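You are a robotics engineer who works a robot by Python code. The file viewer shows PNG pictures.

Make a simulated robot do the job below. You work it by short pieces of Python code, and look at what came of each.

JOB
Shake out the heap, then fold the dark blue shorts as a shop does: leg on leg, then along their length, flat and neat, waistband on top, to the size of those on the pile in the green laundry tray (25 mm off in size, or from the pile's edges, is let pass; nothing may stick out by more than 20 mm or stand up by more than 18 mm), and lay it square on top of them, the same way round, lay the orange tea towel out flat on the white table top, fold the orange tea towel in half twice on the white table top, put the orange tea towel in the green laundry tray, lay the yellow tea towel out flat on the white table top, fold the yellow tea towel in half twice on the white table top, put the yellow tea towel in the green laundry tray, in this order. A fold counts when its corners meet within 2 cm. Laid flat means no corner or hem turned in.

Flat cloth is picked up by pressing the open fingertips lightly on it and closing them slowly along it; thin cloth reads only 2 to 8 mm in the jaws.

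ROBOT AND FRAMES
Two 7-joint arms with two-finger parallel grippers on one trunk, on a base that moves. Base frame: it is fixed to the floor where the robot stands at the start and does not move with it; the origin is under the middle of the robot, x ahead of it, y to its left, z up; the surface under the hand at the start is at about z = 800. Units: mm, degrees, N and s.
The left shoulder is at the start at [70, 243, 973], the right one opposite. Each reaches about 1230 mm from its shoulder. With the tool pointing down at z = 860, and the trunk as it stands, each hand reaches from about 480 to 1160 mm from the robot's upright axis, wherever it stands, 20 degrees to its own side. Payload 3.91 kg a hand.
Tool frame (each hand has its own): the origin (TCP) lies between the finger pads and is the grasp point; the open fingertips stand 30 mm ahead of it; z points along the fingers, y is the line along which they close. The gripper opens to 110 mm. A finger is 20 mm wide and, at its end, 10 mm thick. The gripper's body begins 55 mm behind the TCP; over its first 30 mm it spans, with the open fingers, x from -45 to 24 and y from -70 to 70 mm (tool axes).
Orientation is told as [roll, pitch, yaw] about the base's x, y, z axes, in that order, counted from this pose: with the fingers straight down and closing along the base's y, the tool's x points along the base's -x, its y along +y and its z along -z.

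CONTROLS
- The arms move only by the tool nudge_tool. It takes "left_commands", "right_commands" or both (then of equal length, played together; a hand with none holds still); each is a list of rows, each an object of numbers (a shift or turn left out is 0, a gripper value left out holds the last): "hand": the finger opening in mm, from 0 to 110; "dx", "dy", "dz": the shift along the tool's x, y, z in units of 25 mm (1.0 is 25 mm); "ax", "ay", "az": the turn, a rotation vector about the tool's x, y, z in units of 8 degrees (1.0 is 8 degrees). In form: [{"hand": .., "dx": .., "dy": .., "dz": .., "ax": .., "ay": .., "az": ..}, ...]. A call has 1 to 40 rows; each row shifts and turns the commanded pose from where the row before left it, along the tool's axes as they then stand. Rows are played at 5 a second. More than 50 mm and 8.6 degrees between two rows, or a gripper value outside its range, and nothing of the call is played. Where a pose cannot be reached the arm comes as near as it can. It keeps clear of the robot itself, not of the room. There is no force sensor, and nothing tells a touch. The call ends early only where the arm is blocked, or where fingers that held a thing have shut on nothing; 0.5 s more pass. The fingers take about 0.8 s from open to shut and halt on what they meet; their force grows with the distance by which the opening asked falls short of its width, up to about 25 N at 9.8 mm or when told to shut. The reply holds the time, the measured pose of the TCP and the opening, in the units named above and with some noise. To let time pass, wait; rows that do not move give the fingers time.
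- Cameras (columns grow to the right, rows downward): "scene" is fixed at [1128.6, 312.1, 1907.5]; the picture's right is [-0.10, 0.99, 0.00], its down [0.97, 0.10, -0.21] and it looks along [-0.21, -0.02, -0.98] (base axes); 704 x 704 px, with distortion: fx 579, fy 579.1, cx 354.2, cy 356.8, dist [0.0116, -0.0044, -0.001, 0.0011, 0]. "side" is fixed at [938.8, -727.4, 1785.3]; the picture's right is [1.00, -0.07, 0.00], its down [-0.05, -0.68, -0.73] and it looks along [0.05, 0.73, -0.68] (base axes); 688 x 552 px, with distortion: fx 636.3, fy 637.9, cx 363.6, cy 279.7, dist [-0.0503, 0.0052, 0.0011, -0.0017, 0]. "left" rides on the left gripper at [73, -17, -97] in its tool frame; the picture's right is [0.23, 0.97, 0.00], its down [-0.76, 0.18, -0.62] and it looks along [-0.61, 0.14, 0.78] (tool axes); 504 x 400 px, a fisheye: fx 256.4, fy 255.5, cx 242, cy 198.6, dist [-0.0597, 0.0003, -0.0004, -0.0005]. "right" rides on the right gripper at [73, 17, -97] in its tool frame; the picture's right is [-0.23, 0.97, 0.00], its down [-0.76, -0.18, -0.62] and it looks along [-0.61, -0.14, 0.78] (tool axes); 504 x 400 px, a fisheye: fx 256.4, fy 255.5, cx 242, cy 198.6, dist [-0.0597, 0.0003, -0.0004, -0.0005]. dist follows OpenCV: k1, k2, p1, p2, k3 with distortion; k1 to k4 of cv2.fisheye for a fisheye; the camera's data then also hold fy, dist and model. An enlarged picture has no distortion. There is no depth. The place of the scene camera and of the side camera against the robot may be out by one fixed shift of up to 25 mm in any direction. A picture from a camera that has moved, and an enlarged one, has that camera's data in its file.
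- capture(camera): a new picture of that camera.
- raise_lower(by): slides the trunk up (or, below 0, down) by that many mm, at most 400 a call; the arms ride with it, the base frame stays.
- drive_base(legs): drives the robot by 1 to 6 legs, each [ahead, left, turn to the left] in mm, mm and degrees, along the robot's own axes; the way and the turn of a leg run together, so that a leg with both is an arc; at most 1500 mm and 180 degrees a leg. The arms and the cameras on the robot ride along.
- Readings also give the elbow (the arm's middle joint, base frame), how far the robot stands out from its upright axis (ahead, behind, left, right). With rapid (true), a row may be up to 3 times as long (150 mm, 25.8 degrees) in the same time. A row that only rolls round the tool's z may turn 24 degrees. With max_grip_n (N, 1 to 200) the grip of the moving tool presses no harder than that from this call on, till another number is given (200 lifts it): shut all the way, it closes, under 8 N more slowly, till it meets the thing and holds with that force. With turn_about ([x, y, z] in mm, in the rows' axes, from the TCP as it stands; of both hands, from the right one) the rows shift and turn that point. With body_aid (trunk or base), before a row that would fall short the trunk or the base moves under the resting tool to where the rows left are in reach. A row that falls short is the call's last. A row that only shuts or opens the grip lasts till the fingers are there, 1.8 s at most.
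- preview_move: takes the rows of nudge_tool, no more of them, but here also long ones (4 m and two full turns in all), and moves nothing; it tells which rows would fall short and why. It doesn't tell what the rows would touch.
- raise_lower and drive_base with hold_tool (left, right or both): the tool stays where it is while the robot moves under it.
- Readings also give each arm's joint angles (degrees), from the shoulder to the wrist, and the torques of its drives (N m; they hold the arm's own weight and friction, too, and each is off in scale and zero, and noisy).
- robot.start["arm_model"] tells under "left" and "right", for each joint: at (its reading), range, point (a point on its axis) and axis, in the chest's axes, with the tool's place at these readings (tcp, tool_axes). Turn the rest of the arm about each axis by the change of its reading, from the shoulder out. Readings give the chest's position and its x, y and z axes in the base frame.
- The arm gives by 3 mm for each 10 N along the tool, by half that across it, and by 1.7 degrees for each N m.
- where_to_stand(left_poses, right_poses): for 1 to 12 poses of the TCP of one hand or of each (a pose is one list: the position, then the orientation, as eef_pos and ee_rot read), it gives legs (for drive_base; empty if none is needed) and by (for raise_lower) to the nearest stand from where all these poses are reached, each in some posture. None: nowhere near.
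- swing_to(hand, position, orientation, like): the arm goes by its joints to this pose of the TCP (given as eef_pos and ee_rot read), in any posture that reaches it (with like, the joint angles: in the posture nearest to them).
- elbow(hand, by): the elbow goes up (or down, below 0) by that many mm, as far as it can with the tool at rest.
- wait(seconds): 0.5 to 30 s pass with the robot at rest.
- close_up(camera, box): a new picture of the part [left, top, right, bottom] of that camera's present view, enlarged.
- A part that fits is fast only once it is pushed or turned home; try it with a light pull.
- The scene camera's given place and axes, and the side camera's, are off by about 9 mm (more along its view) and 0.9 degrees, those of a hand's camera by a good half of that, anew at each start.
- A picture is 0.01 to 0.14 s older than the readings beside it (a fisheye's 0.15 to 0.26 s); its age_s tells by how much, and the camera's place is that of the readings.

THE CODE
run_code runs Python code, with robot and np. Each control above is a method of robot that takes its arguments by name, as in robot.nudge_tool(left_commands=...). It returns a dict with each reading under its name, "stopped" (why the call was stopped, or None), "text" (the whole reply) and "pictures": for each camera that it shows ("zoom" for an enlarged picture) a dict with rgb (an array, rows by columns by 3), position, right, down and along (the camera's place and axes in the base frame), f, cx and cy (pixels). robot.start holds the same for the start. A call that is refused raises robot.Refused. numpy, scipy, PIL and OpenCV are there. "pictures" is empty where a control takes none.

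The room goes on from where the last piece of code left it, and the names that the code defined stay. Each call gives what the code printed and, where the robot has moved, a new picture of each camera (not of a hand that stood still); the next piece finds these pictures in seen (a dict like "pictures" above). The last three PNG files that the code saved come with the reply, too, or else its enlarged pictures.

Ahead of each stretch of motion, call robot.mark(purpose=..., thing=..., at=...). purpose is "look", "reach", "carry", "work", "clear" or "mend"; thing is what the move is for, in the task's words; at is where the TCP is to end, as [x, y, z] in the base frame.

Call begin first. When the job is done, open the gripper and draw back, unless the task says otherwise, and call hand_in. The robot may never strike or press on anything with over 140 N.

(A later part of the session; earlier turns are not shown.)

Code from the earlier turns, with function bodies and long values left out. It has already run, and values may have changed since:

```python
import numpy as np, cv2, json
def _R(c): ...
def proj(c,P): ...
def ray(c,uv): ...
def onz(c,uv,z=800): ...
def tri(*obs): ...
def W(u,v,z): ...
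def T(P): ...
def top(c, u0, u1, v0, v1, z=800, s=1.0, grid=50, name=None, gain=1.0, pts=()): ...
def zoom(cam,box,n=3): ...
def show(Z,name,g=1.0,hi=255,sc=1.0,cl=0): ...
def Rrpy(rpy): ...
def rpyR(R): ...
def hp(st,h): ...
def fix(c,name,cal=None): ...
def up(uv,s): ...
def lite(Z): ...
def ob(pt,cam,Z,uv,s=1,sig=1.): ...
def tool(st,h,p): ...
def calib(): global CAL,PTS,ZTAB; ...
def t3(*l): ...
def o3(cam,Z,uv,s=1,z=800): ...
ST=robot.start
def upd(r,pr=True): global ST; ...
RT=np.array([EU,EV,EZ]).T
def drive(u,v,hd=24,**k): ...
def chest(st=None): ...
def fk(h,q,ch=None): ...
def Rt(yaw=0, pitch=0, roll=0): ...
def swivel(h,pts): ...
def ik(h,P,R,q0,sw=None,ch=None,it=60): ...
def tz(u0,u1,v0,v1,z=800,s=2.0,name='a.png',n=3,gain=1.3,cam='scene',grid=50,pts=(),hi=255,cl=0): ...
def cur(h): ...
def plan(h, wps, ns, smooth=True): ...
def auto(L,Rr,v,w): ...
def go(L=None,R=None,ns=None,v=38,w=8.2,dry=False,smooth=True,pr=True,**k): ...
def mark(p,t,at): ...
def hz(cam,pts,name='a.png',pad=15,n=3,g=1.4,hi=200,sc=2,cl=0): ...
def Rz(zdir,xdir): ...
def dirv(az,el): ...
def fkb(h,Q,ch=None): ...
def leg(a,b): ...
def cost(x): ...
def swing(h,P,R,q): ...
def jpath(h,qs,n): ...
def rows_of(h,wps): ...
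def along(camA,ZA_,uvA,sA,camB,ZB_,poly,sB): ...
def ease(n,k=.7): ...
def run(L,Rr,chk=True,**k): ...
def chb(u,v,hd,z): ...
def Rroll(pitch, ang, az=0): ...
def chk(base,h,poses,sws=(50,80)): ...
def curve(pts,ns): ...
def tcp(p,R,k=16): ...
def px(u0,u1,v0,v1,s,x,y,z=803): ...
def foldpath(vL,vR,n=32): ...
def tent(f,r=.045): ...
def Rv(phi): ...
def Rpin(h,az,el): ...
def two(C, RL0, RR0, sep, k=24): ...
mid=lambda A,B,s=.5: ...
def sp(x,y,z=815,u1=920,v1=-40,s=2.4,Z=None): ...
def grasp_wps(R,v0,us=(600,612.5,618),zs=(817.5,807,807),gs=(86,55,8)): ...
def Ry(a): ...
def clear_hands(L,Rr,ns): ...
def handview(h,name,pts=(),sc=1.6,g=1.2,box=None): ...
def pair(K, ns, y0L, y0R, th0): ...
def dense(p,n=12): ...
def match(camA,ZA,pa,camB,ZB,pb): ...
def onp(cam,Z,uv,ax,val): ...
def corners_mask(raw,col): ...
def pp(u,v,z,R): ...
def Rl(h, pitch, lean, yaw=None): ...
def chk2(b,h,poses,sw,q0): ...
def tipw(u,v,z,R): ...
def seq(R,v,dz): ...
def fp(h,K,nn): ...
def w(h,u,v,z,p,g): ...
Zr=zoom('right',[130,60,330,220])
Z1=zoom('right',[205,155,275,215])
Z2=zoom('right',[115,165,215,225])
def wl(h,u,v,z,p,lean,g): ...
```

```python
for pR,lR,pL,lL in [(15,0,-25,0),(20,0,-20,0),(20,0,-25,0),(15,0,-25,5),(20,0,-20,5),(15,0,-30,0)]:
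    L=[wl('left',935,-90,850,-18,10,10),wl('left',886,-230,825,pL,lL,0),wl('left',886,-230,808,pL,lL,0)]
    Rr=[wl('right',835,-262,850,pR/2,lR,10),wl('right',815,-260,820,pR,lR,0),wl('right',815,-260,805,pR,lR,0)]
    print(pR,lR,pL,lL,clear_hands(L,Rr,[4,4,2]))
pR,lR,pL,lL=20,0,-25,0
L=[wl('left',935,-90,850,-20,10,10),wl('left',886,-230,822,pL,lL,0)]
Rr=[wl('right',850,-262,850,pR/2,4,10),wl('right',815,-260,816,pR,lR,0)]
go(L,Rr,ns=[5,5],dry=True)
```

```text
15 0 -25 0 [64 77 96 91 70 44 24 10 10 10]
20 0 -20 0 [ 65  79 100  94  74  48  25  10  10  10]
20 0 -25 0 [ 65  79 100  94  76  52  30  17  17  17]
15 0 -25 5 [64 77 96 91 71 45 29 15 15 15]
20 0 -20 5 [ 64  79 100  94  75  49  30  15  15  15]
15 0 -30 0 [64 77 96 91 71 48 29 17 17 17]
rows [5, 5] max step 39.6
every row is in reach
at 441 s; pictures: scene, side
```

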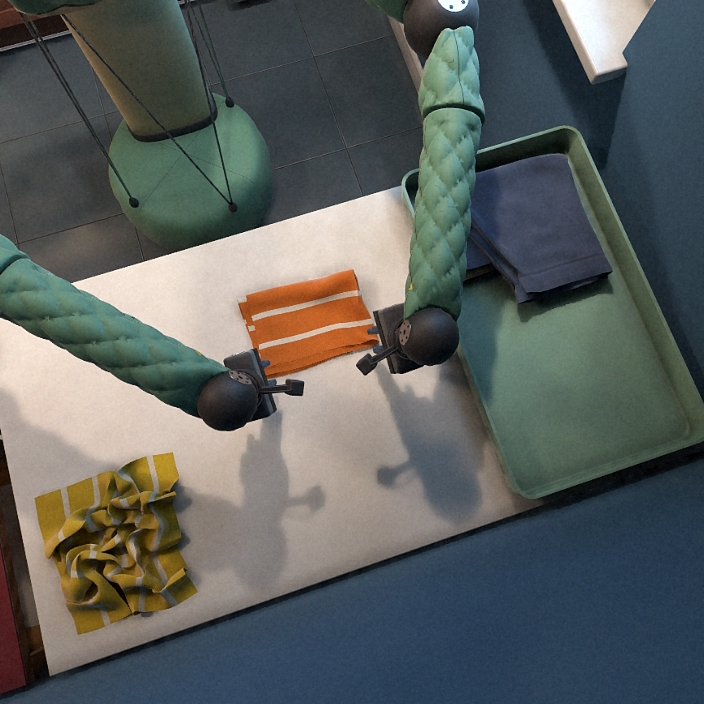

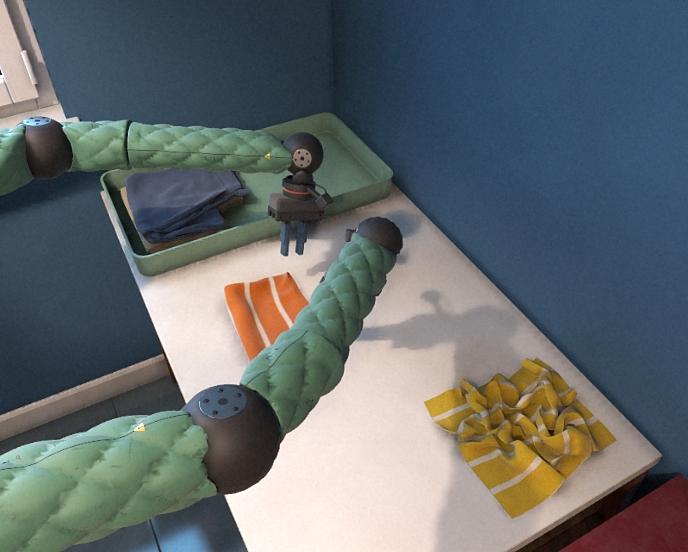

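```python
mark('mend','orange tea towel',(800,-260,840))
L=[wl('left',930,-100,850,-20,10,8),wl('left',889,-229,822,-25,4,0)]
Rr=[wl('right',850,-262,846,8,4,8),wl('right',810,-260,815,20,0,0)]
print(clear_hands(L,Rr,[4,6]))
r=go(L,Rr,ns=[4,6])
Zl=fix(robot.capture(camera='left')['pictures']['left'],'left')
top(Zl,780,960,-310,-170,z=805,s=5,grid=10,name='a.png')
Zr=fix(robot.capture(camera='right')['pictures']['right'],'right')
top(Zr,740,960,-310,-170,z=804,s=4,grid=10,name='b.png')
```

```text
[56 65 81 82 74 67 62 58 49 28]
left [ 903.6 -227.8  847.9] rpy(table) [25.   3.8 91.4] gap 0.0 q [ 75  25 -87  65 -82  96 -49] elb [ 577.   80. 1119.]
right [ 801.8 -260.5  842.3] rpy(table) [ 20.    0.2 -90.2] gap 0.0 q [  94   13 -120   95 -112   60    2] elb [ 613. -687. 1270.]
base [  13. -348.] 23.1 chest z 1250.8 t 443.7
at 444 s; pictures: scene, right, left, side, a.png, b.png
```

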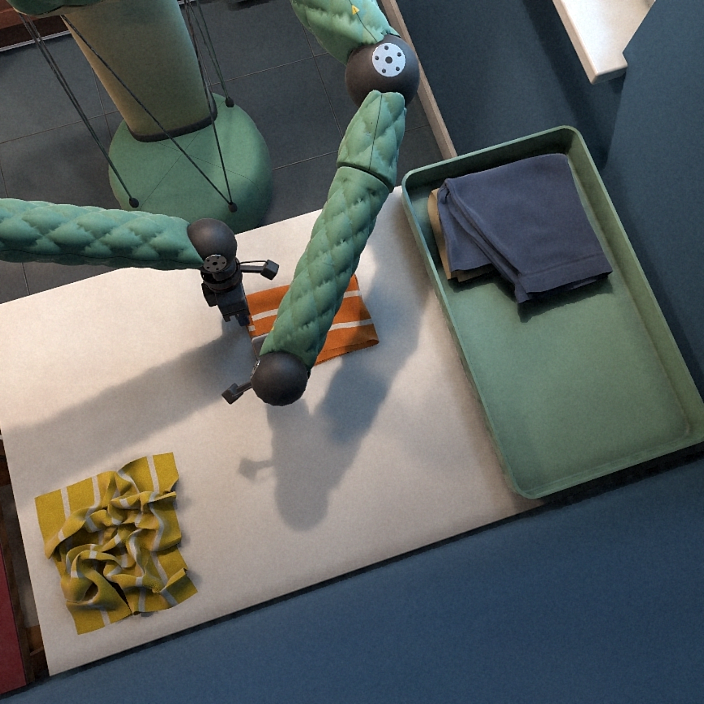

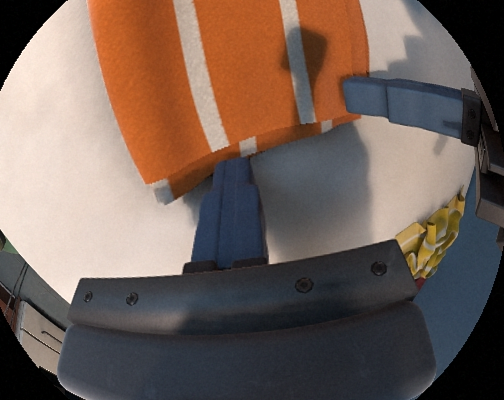

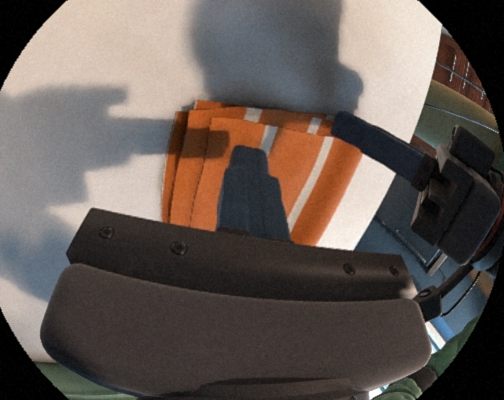

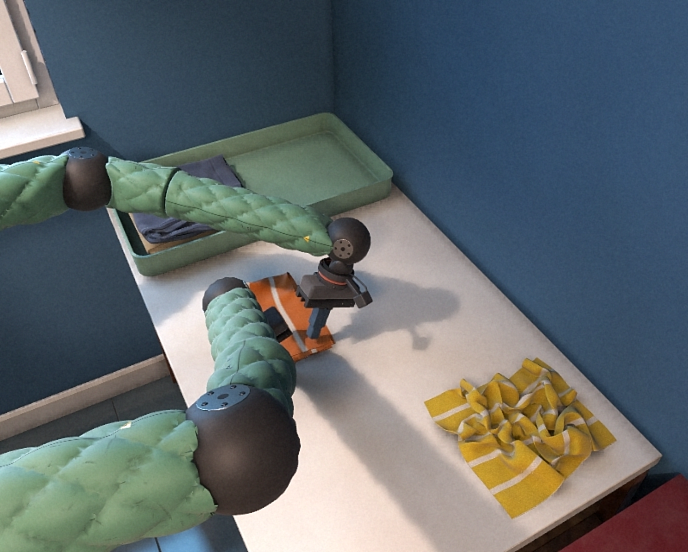

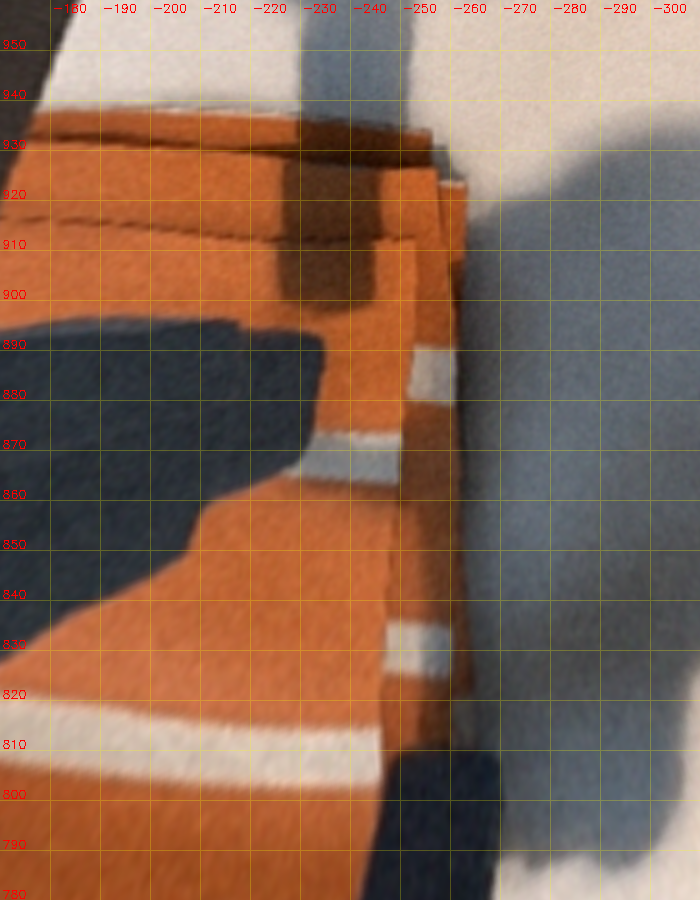

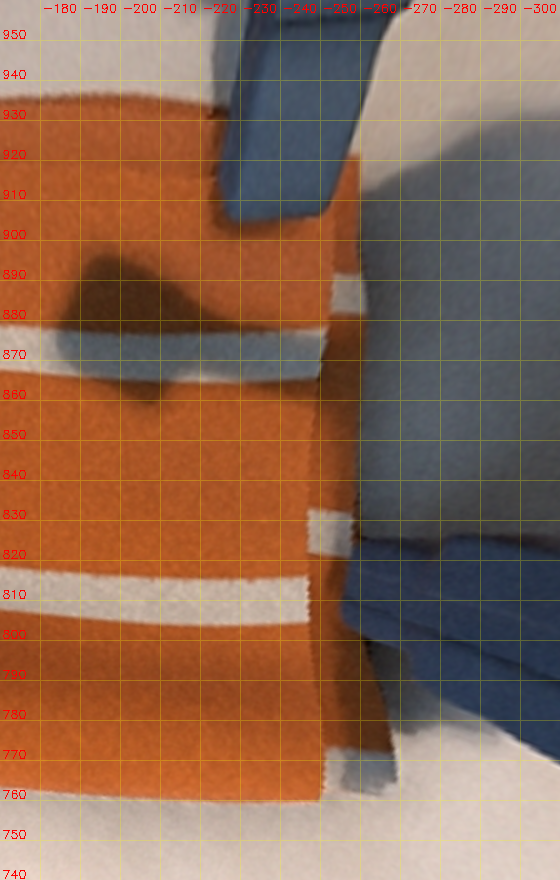

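```python
def tipnow(h):
    P,R=hp(ST,h); return T(P+R[:,2]*30).round(1)
def tipcmd(h):
    P,R,_=cur(h); return T(P+R[:,2]*30).round(1)
print(tipnow('left'),tipcmd('left'),tipnow('right'),tipcmd('right'))
t0={h:np.array(ST[h+'_joint torques']) for h in('left','right')}
L=[wl('left',889,-229,816,-25,4,0),wl('left',889,-229,809.5,-25,4,0)]
Rr=[wl('right',810,-259,806,20,0,0),wl('right',810,-259,804,20,0,0)]
r=go(L,Rr,ns=[2,3])
print(tipnow('left'),tipcmd('left'),tipnow('right'),tipcmd('right'))
for h in t0: print(h,(np.array(ST[h+'_joint torques'])-t0[h]).round(1))
Zl=zoom('left',[150,60,380,220]); show(Zl,'a.png',1.2,255,1.6)
Zr=zoom('right',[150,50,380,220]); show(Zr,'b.png',1.2,255,1.6)
```

```text
[ 890.9 -229.9  820.8] [ 889. -229.  822.] [ 812.  -260.5  814.1] [ 810. -260.  815.]
left [ 903.4 -227.4  835.6] rpy(table) [25.   3.9 91.5] gap 0.0 q [ 74  24 -87  64 -82  96 -49] elb [ 576.   77. 1113.]
right [ 801.6 -260.2  834. ] rpy(table) [ 20.    0.3 -90.2] gap 0.0 q [  93   13 -120   95 -113   59    2] elb [ 614. -685. 1264.]
base [  13. -348.] 23.1 chest z 1250.8 t 445.1
[ 890.8 -229.6  808.5] [ 889.  -229.   809.5] [ 811.8 -260.1  805.8] [ 810. -259.  804.]
left [ 0.1 -0.8 -0.4  0.8  0.   0.1  0. ]
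right [-5.6 -0.3 -2.2  0.6  0.4 -0.2  0.1]
at 445 s; pictures: scene, right, left, side, a.png, b.png
```

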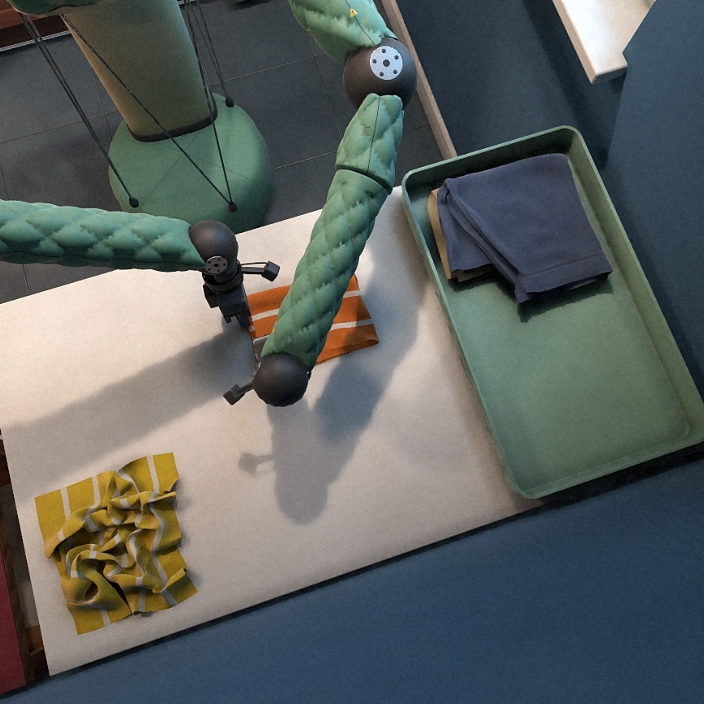

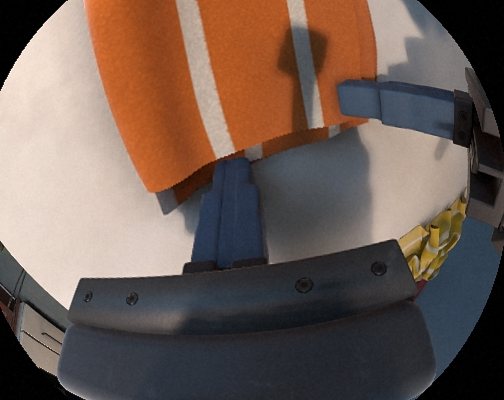

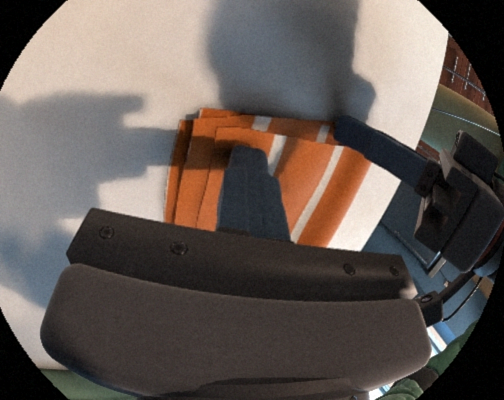

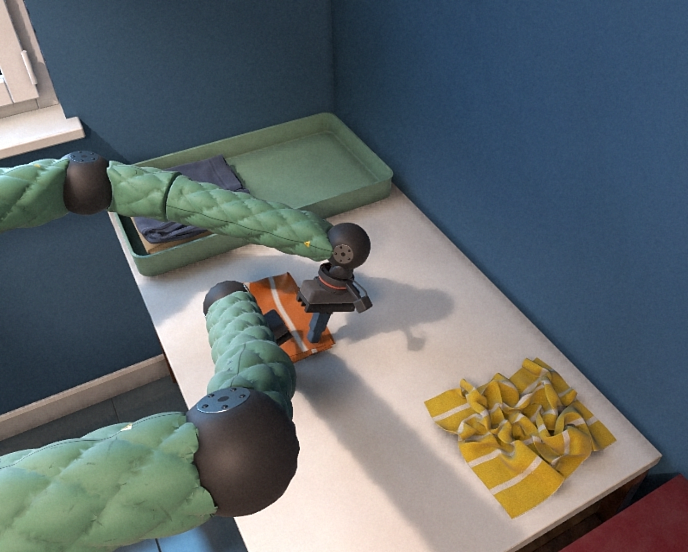

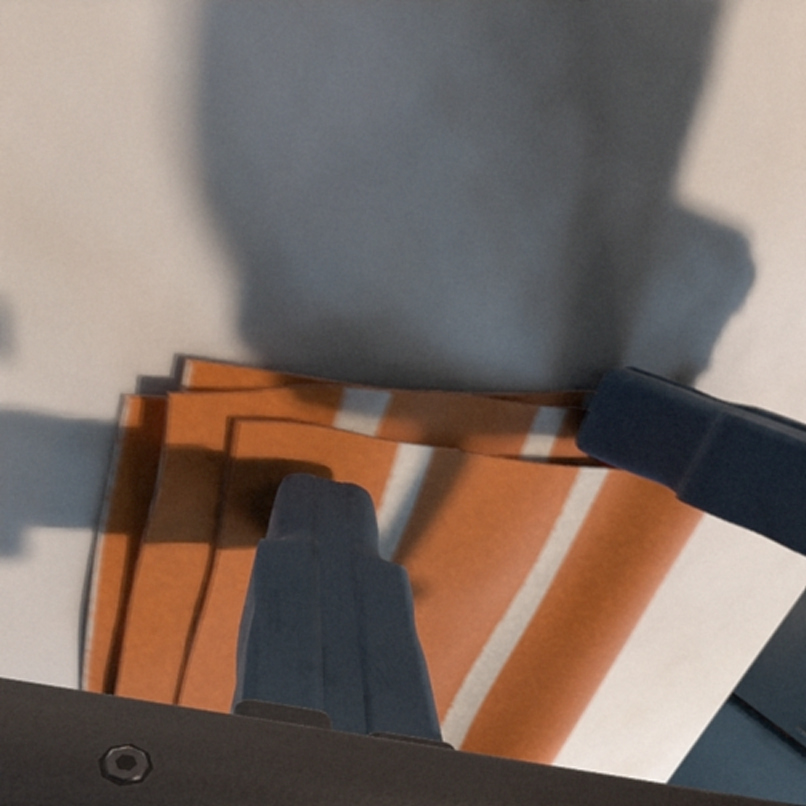

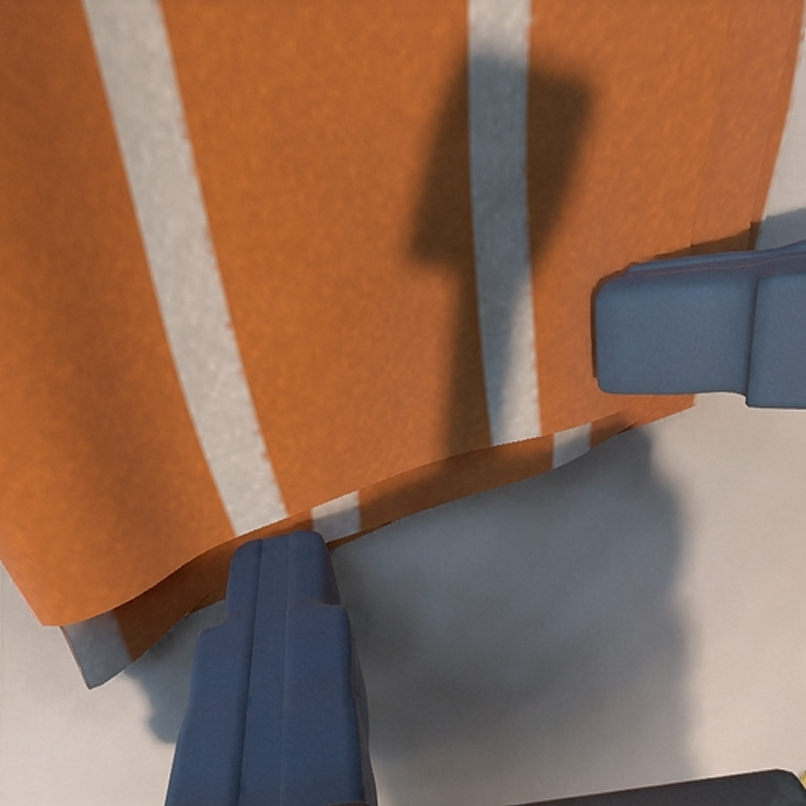

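```python
t1=np.array(ST['left_joint torques'])
r=go([wl('left',889,-229,807.5,-25,4,0)],None,ns=[2],pr=False)
print(tipnow('left'),tipcmd('left'),(np.array(ST['left_joint torques'])-t1).round(1))
```

```text
[ 890.7 -229.4  807. ] [ 889.  -229.   807.5] [-1.4  0.2 -0.9 -0.6 -0.2 -0.1 -0.1]
at 446 s; pictures: scene, side
```

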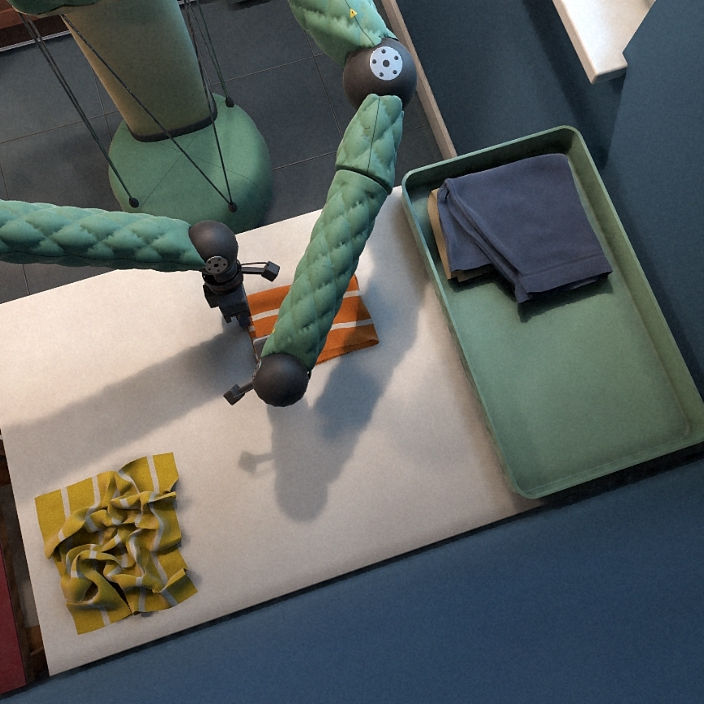

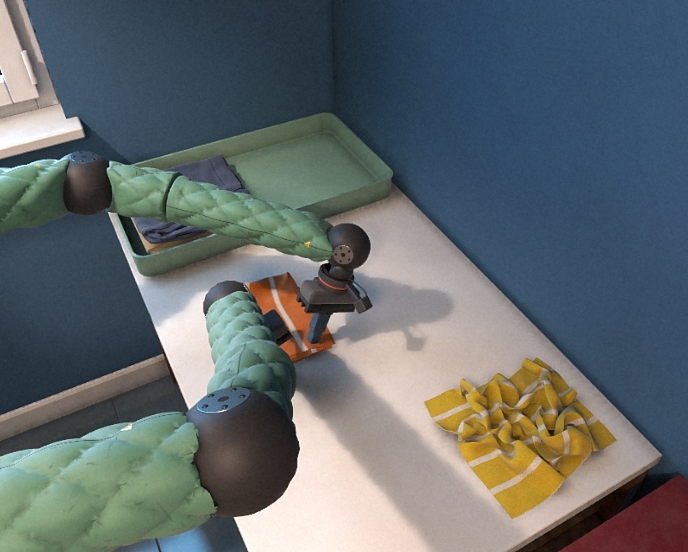

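```python
mark('mend','orange tea towel',(911,-229,835))
r=go([wl('left',898,-230,807.2,-25,4,0)],None,ns=[4],pr=False)
print(tipnow('left'),tipcmd('left'),(np.array(ST['left_joint torques'])-t1).round(1))
Zl=fix(zoom('left',[150,60,380,220]),'left'); show(Zl,'a.png',1.2,255,1.6)
Zl2=fix(robot.capture(camera='left')['pictures']['left'],'left')
top(Zl2,780,960,-310,-170,z=805,s=5,grid=10,name='c.png')
Zr=zoom('right',[150,50,380,220]); show(Zr,'b.png',1.2,255,1.6)
```

```text
[ 899.9 -230.2  806.8] [ 898.  -230.   807.2] [-0.6  0.3 -1.2 -0.8 -0.4 -0.4 -0.1]
at 447 s; pictures: scene, left, side, a.png, c.png, b.png
```

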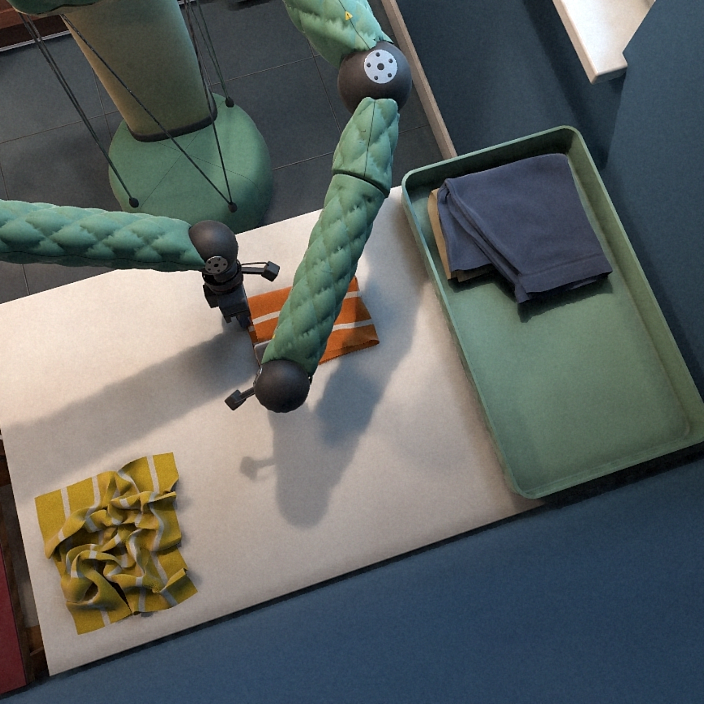

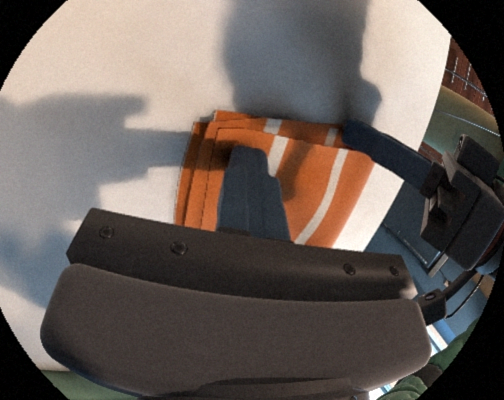

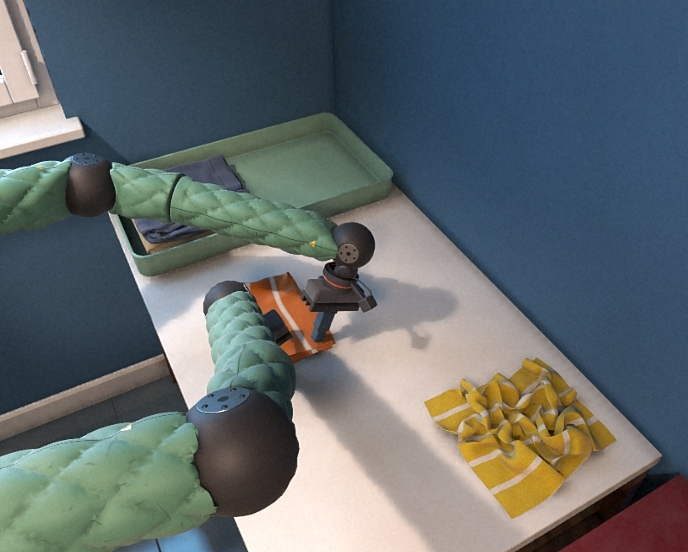

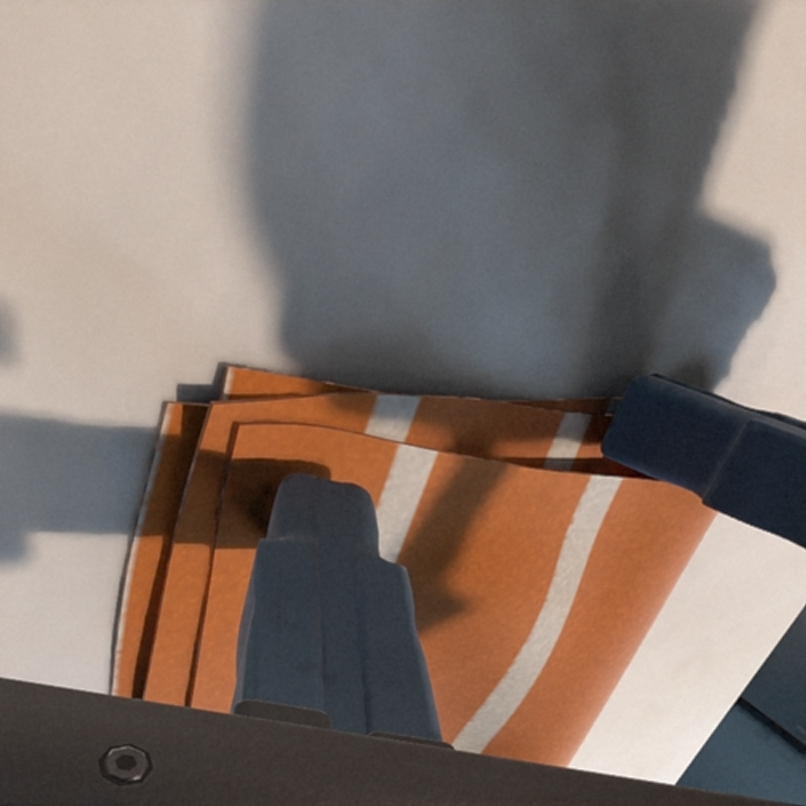

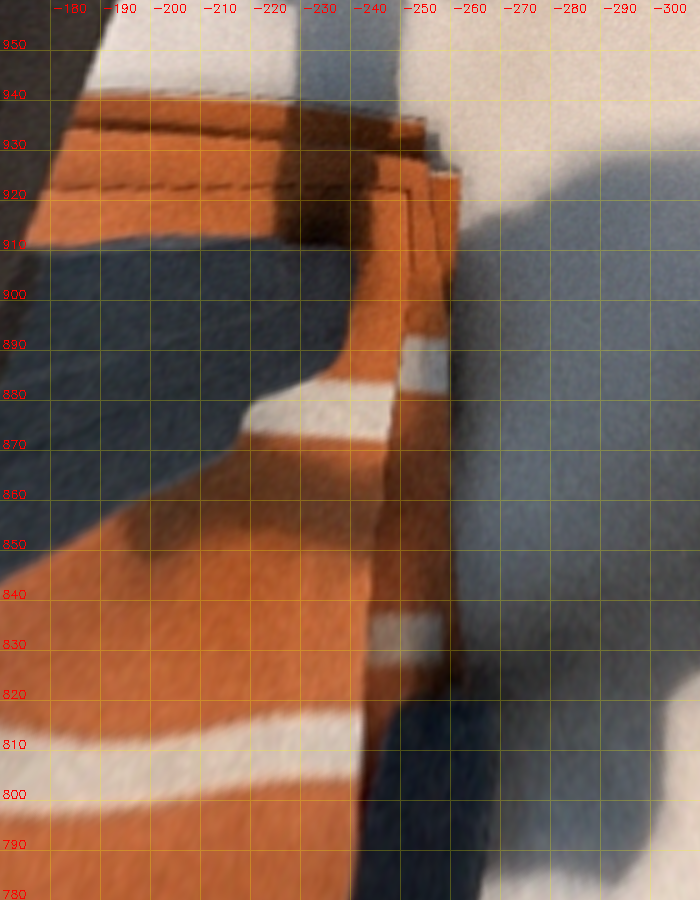

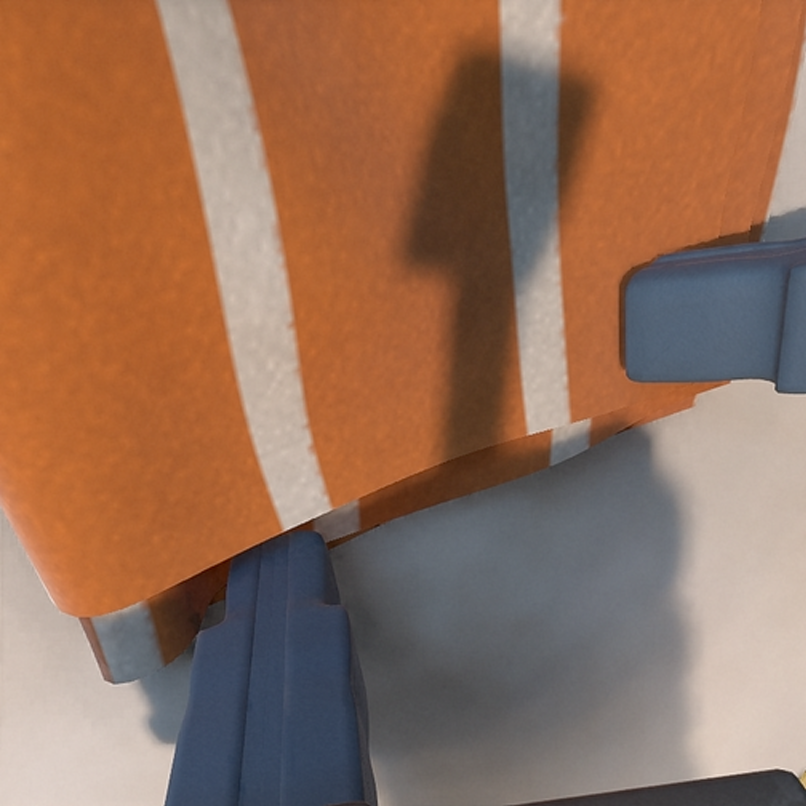

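```python
L=[wl('left',904,-231.5,807.2,-25,4,0),wl('left',904,-231.5,807.2,-25,4,0),wl('left',903,-229,826,-25,4,0)]
Rr=[wl('right',810,-259,804,20,0,0),wl('right',808,-266,826,20,0,0),wl('right',804,-266,836,20,0,0)]
r=go(L,Rr,ns=[3,4,3],smooth=False)
Zl2=fix(robot.capture(camera='left')['pictures']['left'],'left')
top(Zl2,780,960,-310,-170,z=805,s=5,grid=10,name='c.png')
Zl=fix(zoom('left',[150,60,380,220]),'left'); show(Zl,'a.png',1.2,255,1.6)
tz(730,970,-300,10,z=805,s=3,name='b.png',grid=20)
```

```text
left [ 917.3 -227.2  852.1] rpy(table) [24.9  3.9 91.5] gap 0.0 q [ 75  24 -87  62 -82  97 -50] elb [ 582.   69. 1122.]
right [ 795.9 -267.5  863. ] rpy(table) [ 20.    0.2 -90.2] gap 0.0 q [  95   14 -119   97 -112   61    2] elb [ 609. -699. 1283.]
base [  13. -348.] 23.1 chest z 1250.8 t 449.7
at 450 s; pictures: scene, right, left, side, c.png, a.png, b.png
```

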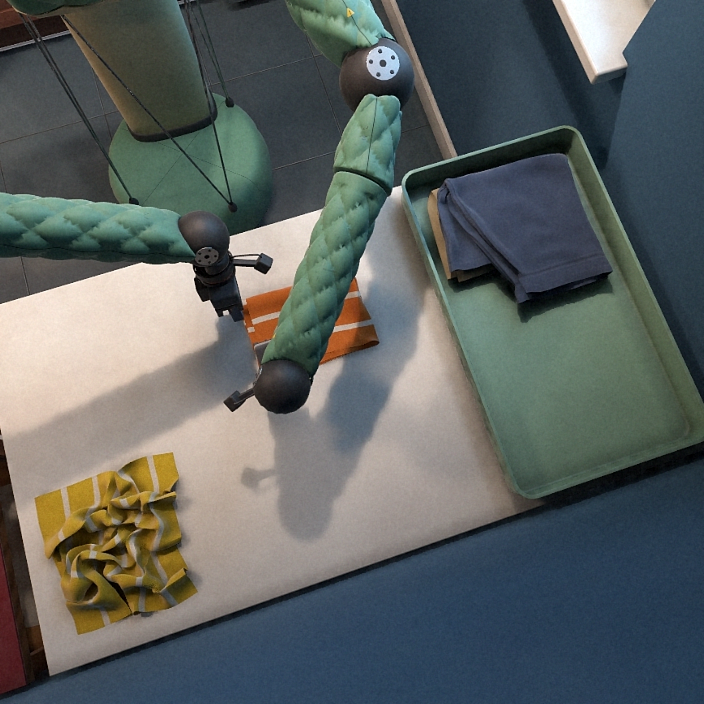

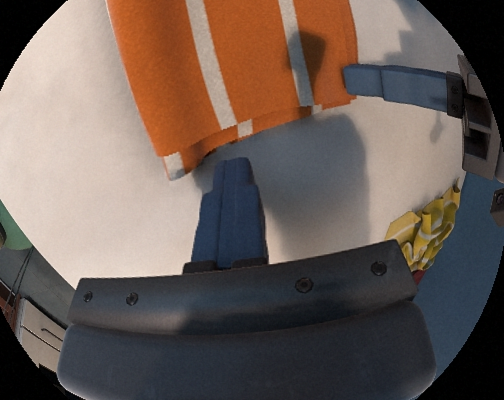

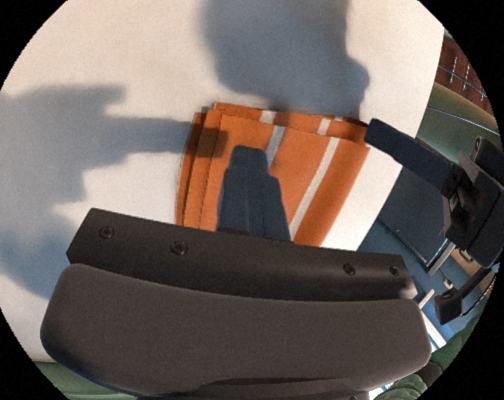

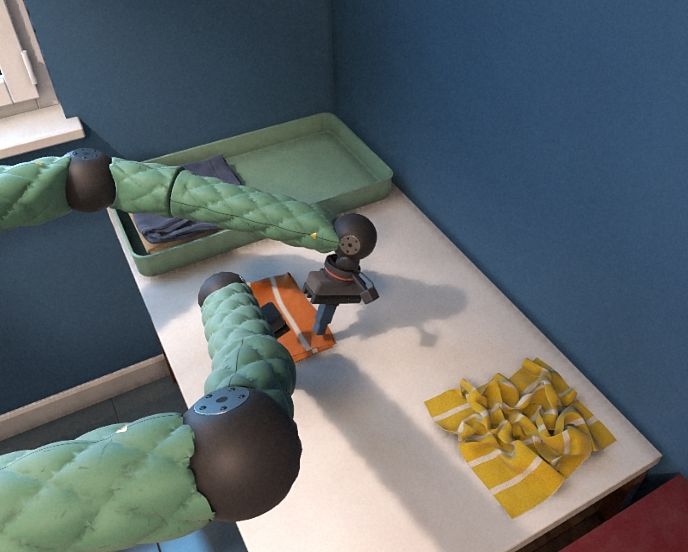

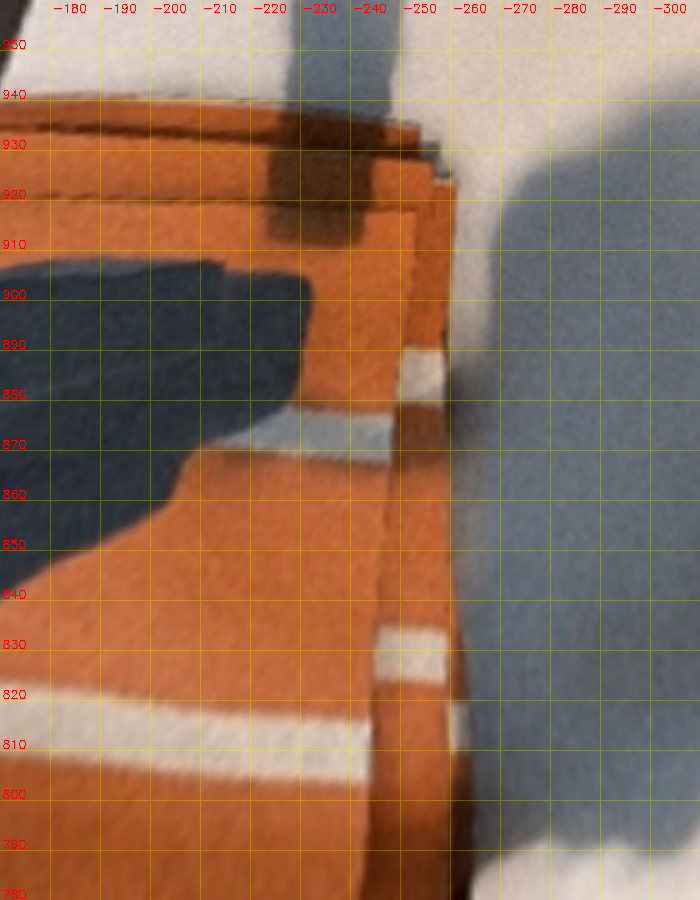

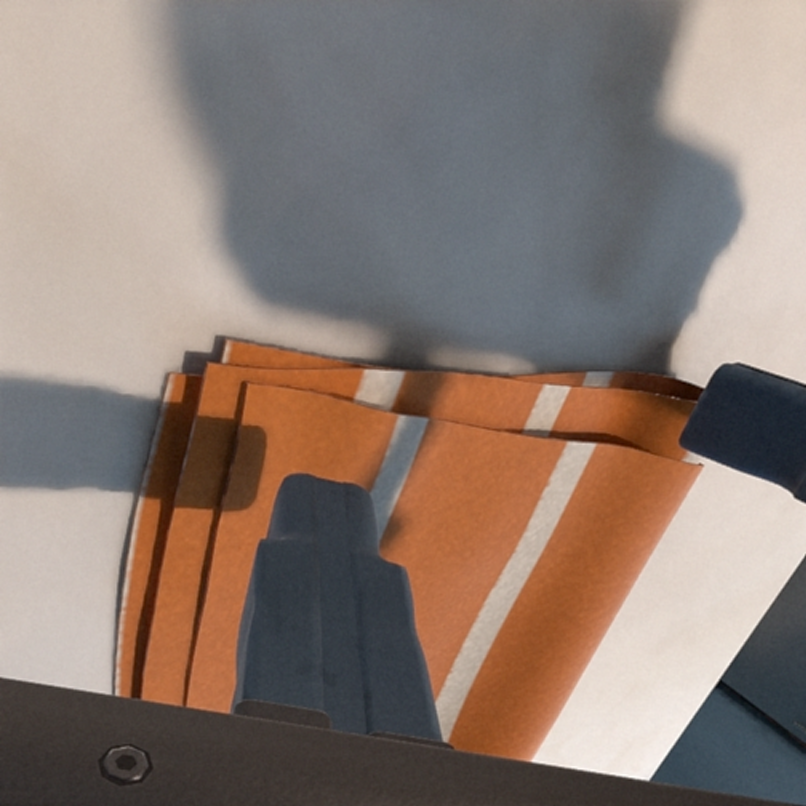

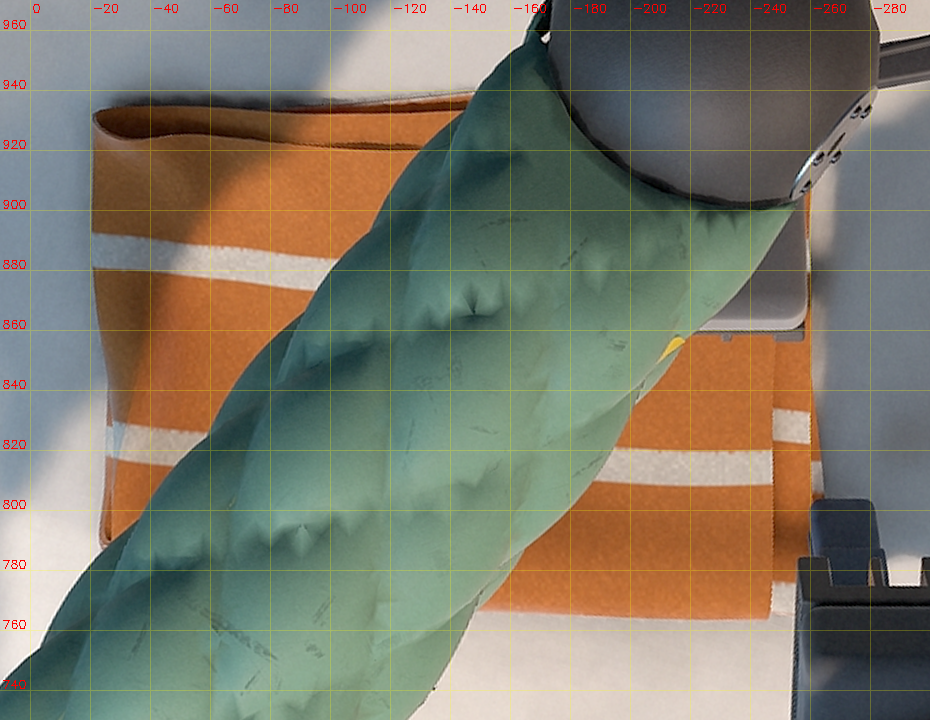

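```python
C=[T(onz(Zl,np.array(p)/1.6,z)) for p,z in [((167,373),801.5),((223,338),803),((207,364),805.5),((245,382),807.5)]]
print(np.round(C,1)); print(np.round([[np.linalg.norm(a-b) for a in C] for b in C],1))
Zr=fix(zoom('right',[130,60,380,220]),'right'); show(Zr,'b.png',1.2,255,1.8)
S0=fix(robot.capture(camera='side')['pictures']['side'],'side')
p=np.ravel(proj(S0,W(860,-245,803)))
Zs=fix(zoom('side',[int(p[0]-40),int(p[1]-30),int(p[0]+40),int(p[1]+30)]),'side'); show(Zs,'a.png',1.2,255,1.3)
```

```text
[[ 934.  -252.4  801.5]
 [ 923.5 -260.9  803. ]
 [ 927.2 -256.1  805.5]
 [ 919.1 -253.7  807.5]]
[[ 0.  13.5  8.7 16.1]
 [13.5  0.   6.5  9.5]
 [ 8.7  6.5  0.   8.6]
 [16.1  9.5  8.6  0. ]]
at 450 s; pictures: b.png, a.png
```

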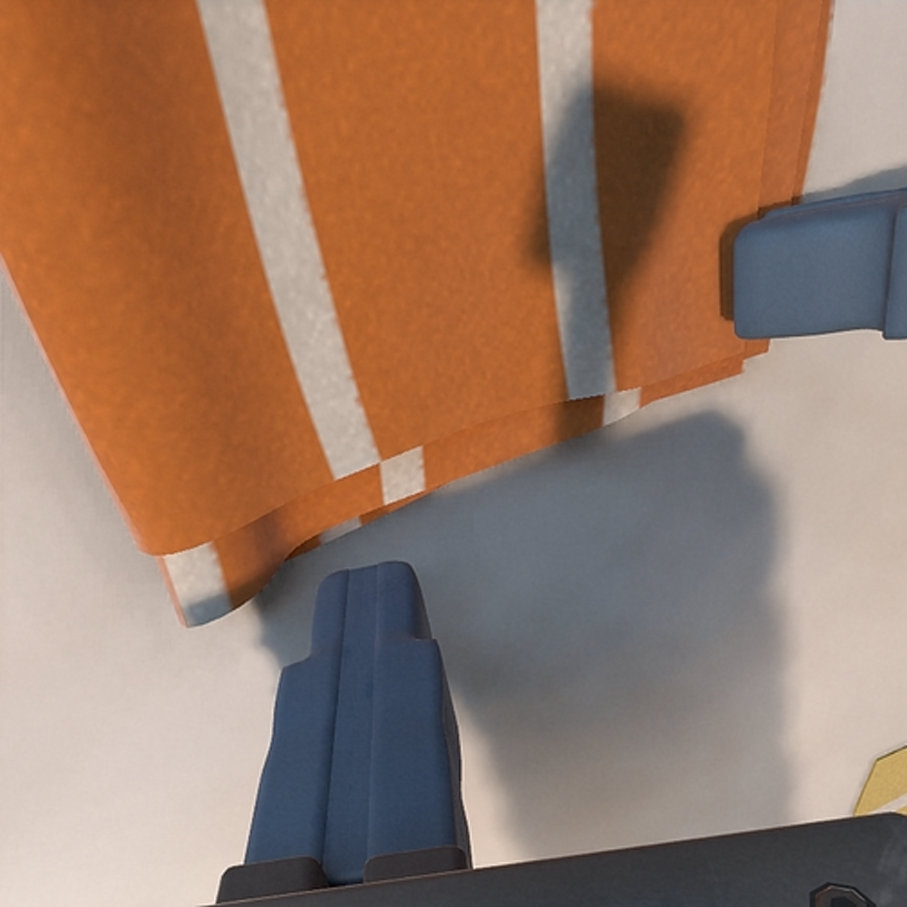

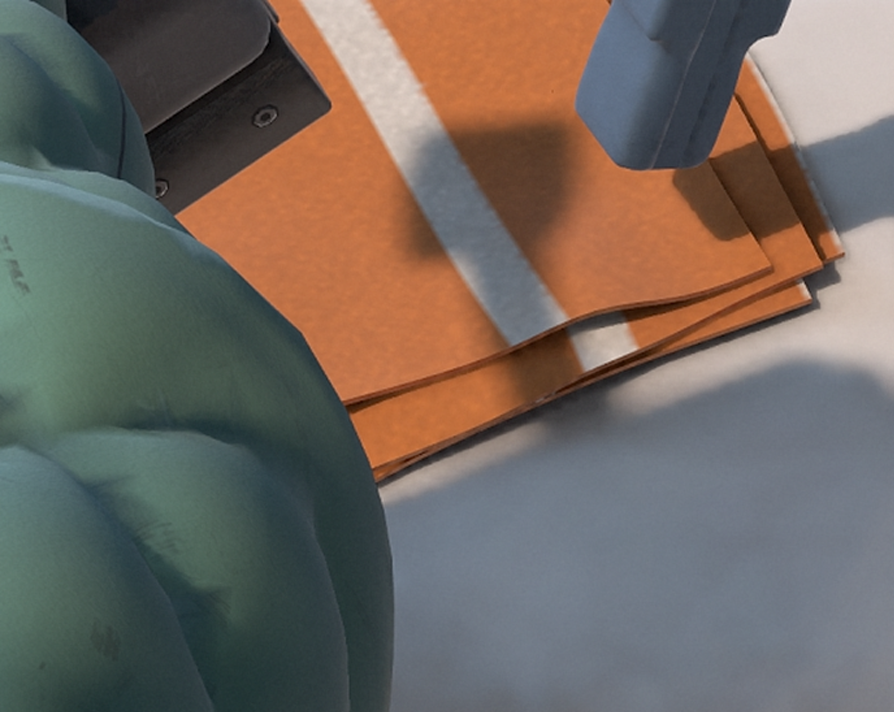

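```python
LEAN=17
def ff(h,uf,v,zc,p,g,lean=None,gc='same'):
    lean=LEAN if lean is None else lean
    R=Rl(h,p,lean); Rt_=RT.T@R
    n=Rt_[:,1]*np.sign(Rt_[0,1]); e=Rt_[:,0]*(-np.sign(Rt_[2,0]))
    off=n*g/2+e*10
    c=np.array([uf-off[0],v,zc-off[2]])
    return (tipw(c[0],c[1],c[2],R),R,g if gc=='same' else gc)
L=[wl('left',860,-110,850,-12,12,25),ff('left',808,-46,835,0,44)]
Rr=[wl('right',790,-258,845,12,8,25),ff('right',796,-229,835,0,44)]
print(clear_hands(L,Rr,[4,4]))
go(L,Rr,ns=[4,4],dry=True)
print(T(ST['chest position']),ST['stands out'],ST['trunk travel left (down, up)'])
def P2(wp): return (wp[0],wp[1])
for b in [(280,-300,25,1200),(280,-260,20,1200),(300,-300,28,1150),(260,-220,20,1200)]:
    print(b)
    for h,v in(('left',402),('right',219)):
        ps=[P2(wl(h,u,v,z,p,LEAN,0)) for u,z,p in[(1150,1030,25),(1255,965,30),(1100,815,25)]]
        for sw in (50,80): chk2(b,h,ps,sw,ST[h+'_joint angles'])
```

```text
[63 59 64 76 68 58 54 56]
rows [4, 4] max step 39.1
every row is in reach
[  27.16711875 -346.61642728 1250.8       ] [1050.0, 270.0, 510.0, 430.0] [-697.0, 243.0]
(280, -300, 25, 1200)
  left 50 [108, 25, -135, 51, -27, 56, -116] e0.00 elb[589, 343, 1335] | [-23, -23, -134, 2, -12, 68, -23] e6.53 elb[148, -354, 762] | [-66, -23, -147, 2, -20, 113, -172] e7.06 elb[-77, -453, 1026]
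  left 80 [96, 31, -102, 51, -59, 65, -105] e0.00 elb[569, 379, 1245] | [94, 8, -147, 16, 57, 67, -134] e1.43 elb[707, 226, 1214] | [82, 36, -100, 57, -64, 53, -108] e0.00 elb[532, 402, 1136]
  right 50 [112, 6, -127, 71, -81, 48, -4] e0.00 elb[917, -296, 1385] | [103, 3, -129, 55, -83, 43, -13] e0.00 elb[928, -265, 1307] | [100, 3, -131, 73, -100, 40, 14] e0.00 elb[932, -261, 1273]
  right 80 [96, 12, -99, 71, -105, 65, -5] e0.00 elb[962, -335, 1259] | [91, 9, -101, 55, -108, 57, -14] e0.00 elb[954, -302, 1209] | [84, 11, -105, 73, -118, 58, 6] e0.00 elb[959, -323, 1145]
(280, -260, 20, 1200)
  left 50 [113, 32, -139, 62, -29, 50, -111] e0.00 elb[587, 396, 1364] | [99, 22, -133, 38, -23, 52, -121] e0.00 elb[681, 333, 1260] | [100, 36, -137, 67, -32, 37, -116] e0.00 elb[581, 427, 1260]
  left 80 [97, 40, -103, 62, -62, 62, -98] e0.00 elb[562, 441, 1253] | [90, 26, -101, 38, -57, 59, -111] e0.00 elb[664, 357, 1197] | [82, 44, -100, 67, -69, 50, -100] e0.00 elb[529, 460, 1142]
  right 50 [112, 3, -125, 72, -81, 47, -5] e0.00 elb[907, -291, 1389] | [103, 0, -128, 57, -82, 42, -14] e0.00 elb[919, -259, 1310] | [100, 0, -131, 75, -100, 39, 13] e0.00 elb[924, -257, 1277]
  right 80 [96, 10, -99, 72, -104, 65, -6] e0.00 elb[951, -332, 1259] | [91, 6, -101, 57, -108, 57, -16] e0.00 elb[945, -298, 1210] | [85, 9, -105, 75, -118, 57, 5] e0.00 elb[949, -322, 1146]
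(300, -300, 28, 1150)
  left 50 [111, 23, -135, 52, -26, 58, -115] e0.00 elb[585, 340, 1313] | [94, 8, -130, 16, -20, 66, -126] e0.00 elb[704, 240, 1171] | [101, 28, -135, 61, -29, 43, -119] e0.00 elb[568, 379, 1222]
  left 80 [99, 29, -102, 52, -58, 67, -104] e0.00 elb[568, 379, 1221] | [91, 9, -100, 16, -51, 69, -122] e0.00 elb[700, 247, 1155] | [86, 35, -101, 61, -64, 55, -105] e0.00 elb[526, 411, 1115]
  right 50 [116, 10, -126, 76, -81, 50, -2] e0.00 elb[938, -306, 1373] | [108, 8, -129, 63, -84, 45, -9] e0.00 elb[956, -280, 1303] | [104, 7, -131, 80, -100, 43, 17] e0.00 elb[961, -269, 1268]
  right 80 [99, 17, -98, 76, -104, 69, -2] e0.00 elb[992, -341, 1238] | [94, 14, -100, 63, -108, 61, -11] e0.00 elb[991, -318, 1191] | [88, 16, -103, 80, -118, 62, 9] e0.00 elb[996, -331, 1126]
(260, -220, 20, 1200)
  left 50 [113, 30, -138, 63, -30, 49, -108] e0.00 elb[584, 420, 1365] | [99, 19, -132, 38, -24, 51, -118] e0.00 elb[675, 354, 1260] | [100, 34, -137, 68, -34, 35, -112] e0.00 elb[581, 452, 1261]
  left 80 [97, 37, -103, 63, -64, 61, -95] e0.00 elb[562, 468, 1253] | [90, 24, -101, 38, -58, 58, -109] e0.00 elb[659, 379, 1197] | [82, 41, -100, 68, -71, 49, -96] e0.00 elb[530, 488, 1142]
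  right 50 [113, 7, -127, 75, -81, 45, -6] e0.00 elb[896, -284, 1395] | [104, 4, -129, 59, -82, 41, -15] e0.00 elb[909, -251, 1317] | [101, 4, -131, 78, -102, 38, 13] e0.00 elb[916, -251, 1283]
  right 80 [96, 14, -99, 75, -104, 64, -7] e0.00 elb[939, -329, 1261] | [91, 10, -101, 59, -107, 56, -17] e0.00 elb[935, -293, 1212] | [85, 13, -105, 78, -118, 56, 4] e0.00 elb[938, -320, 1148]
at 450 s; pictures: scene, side
```

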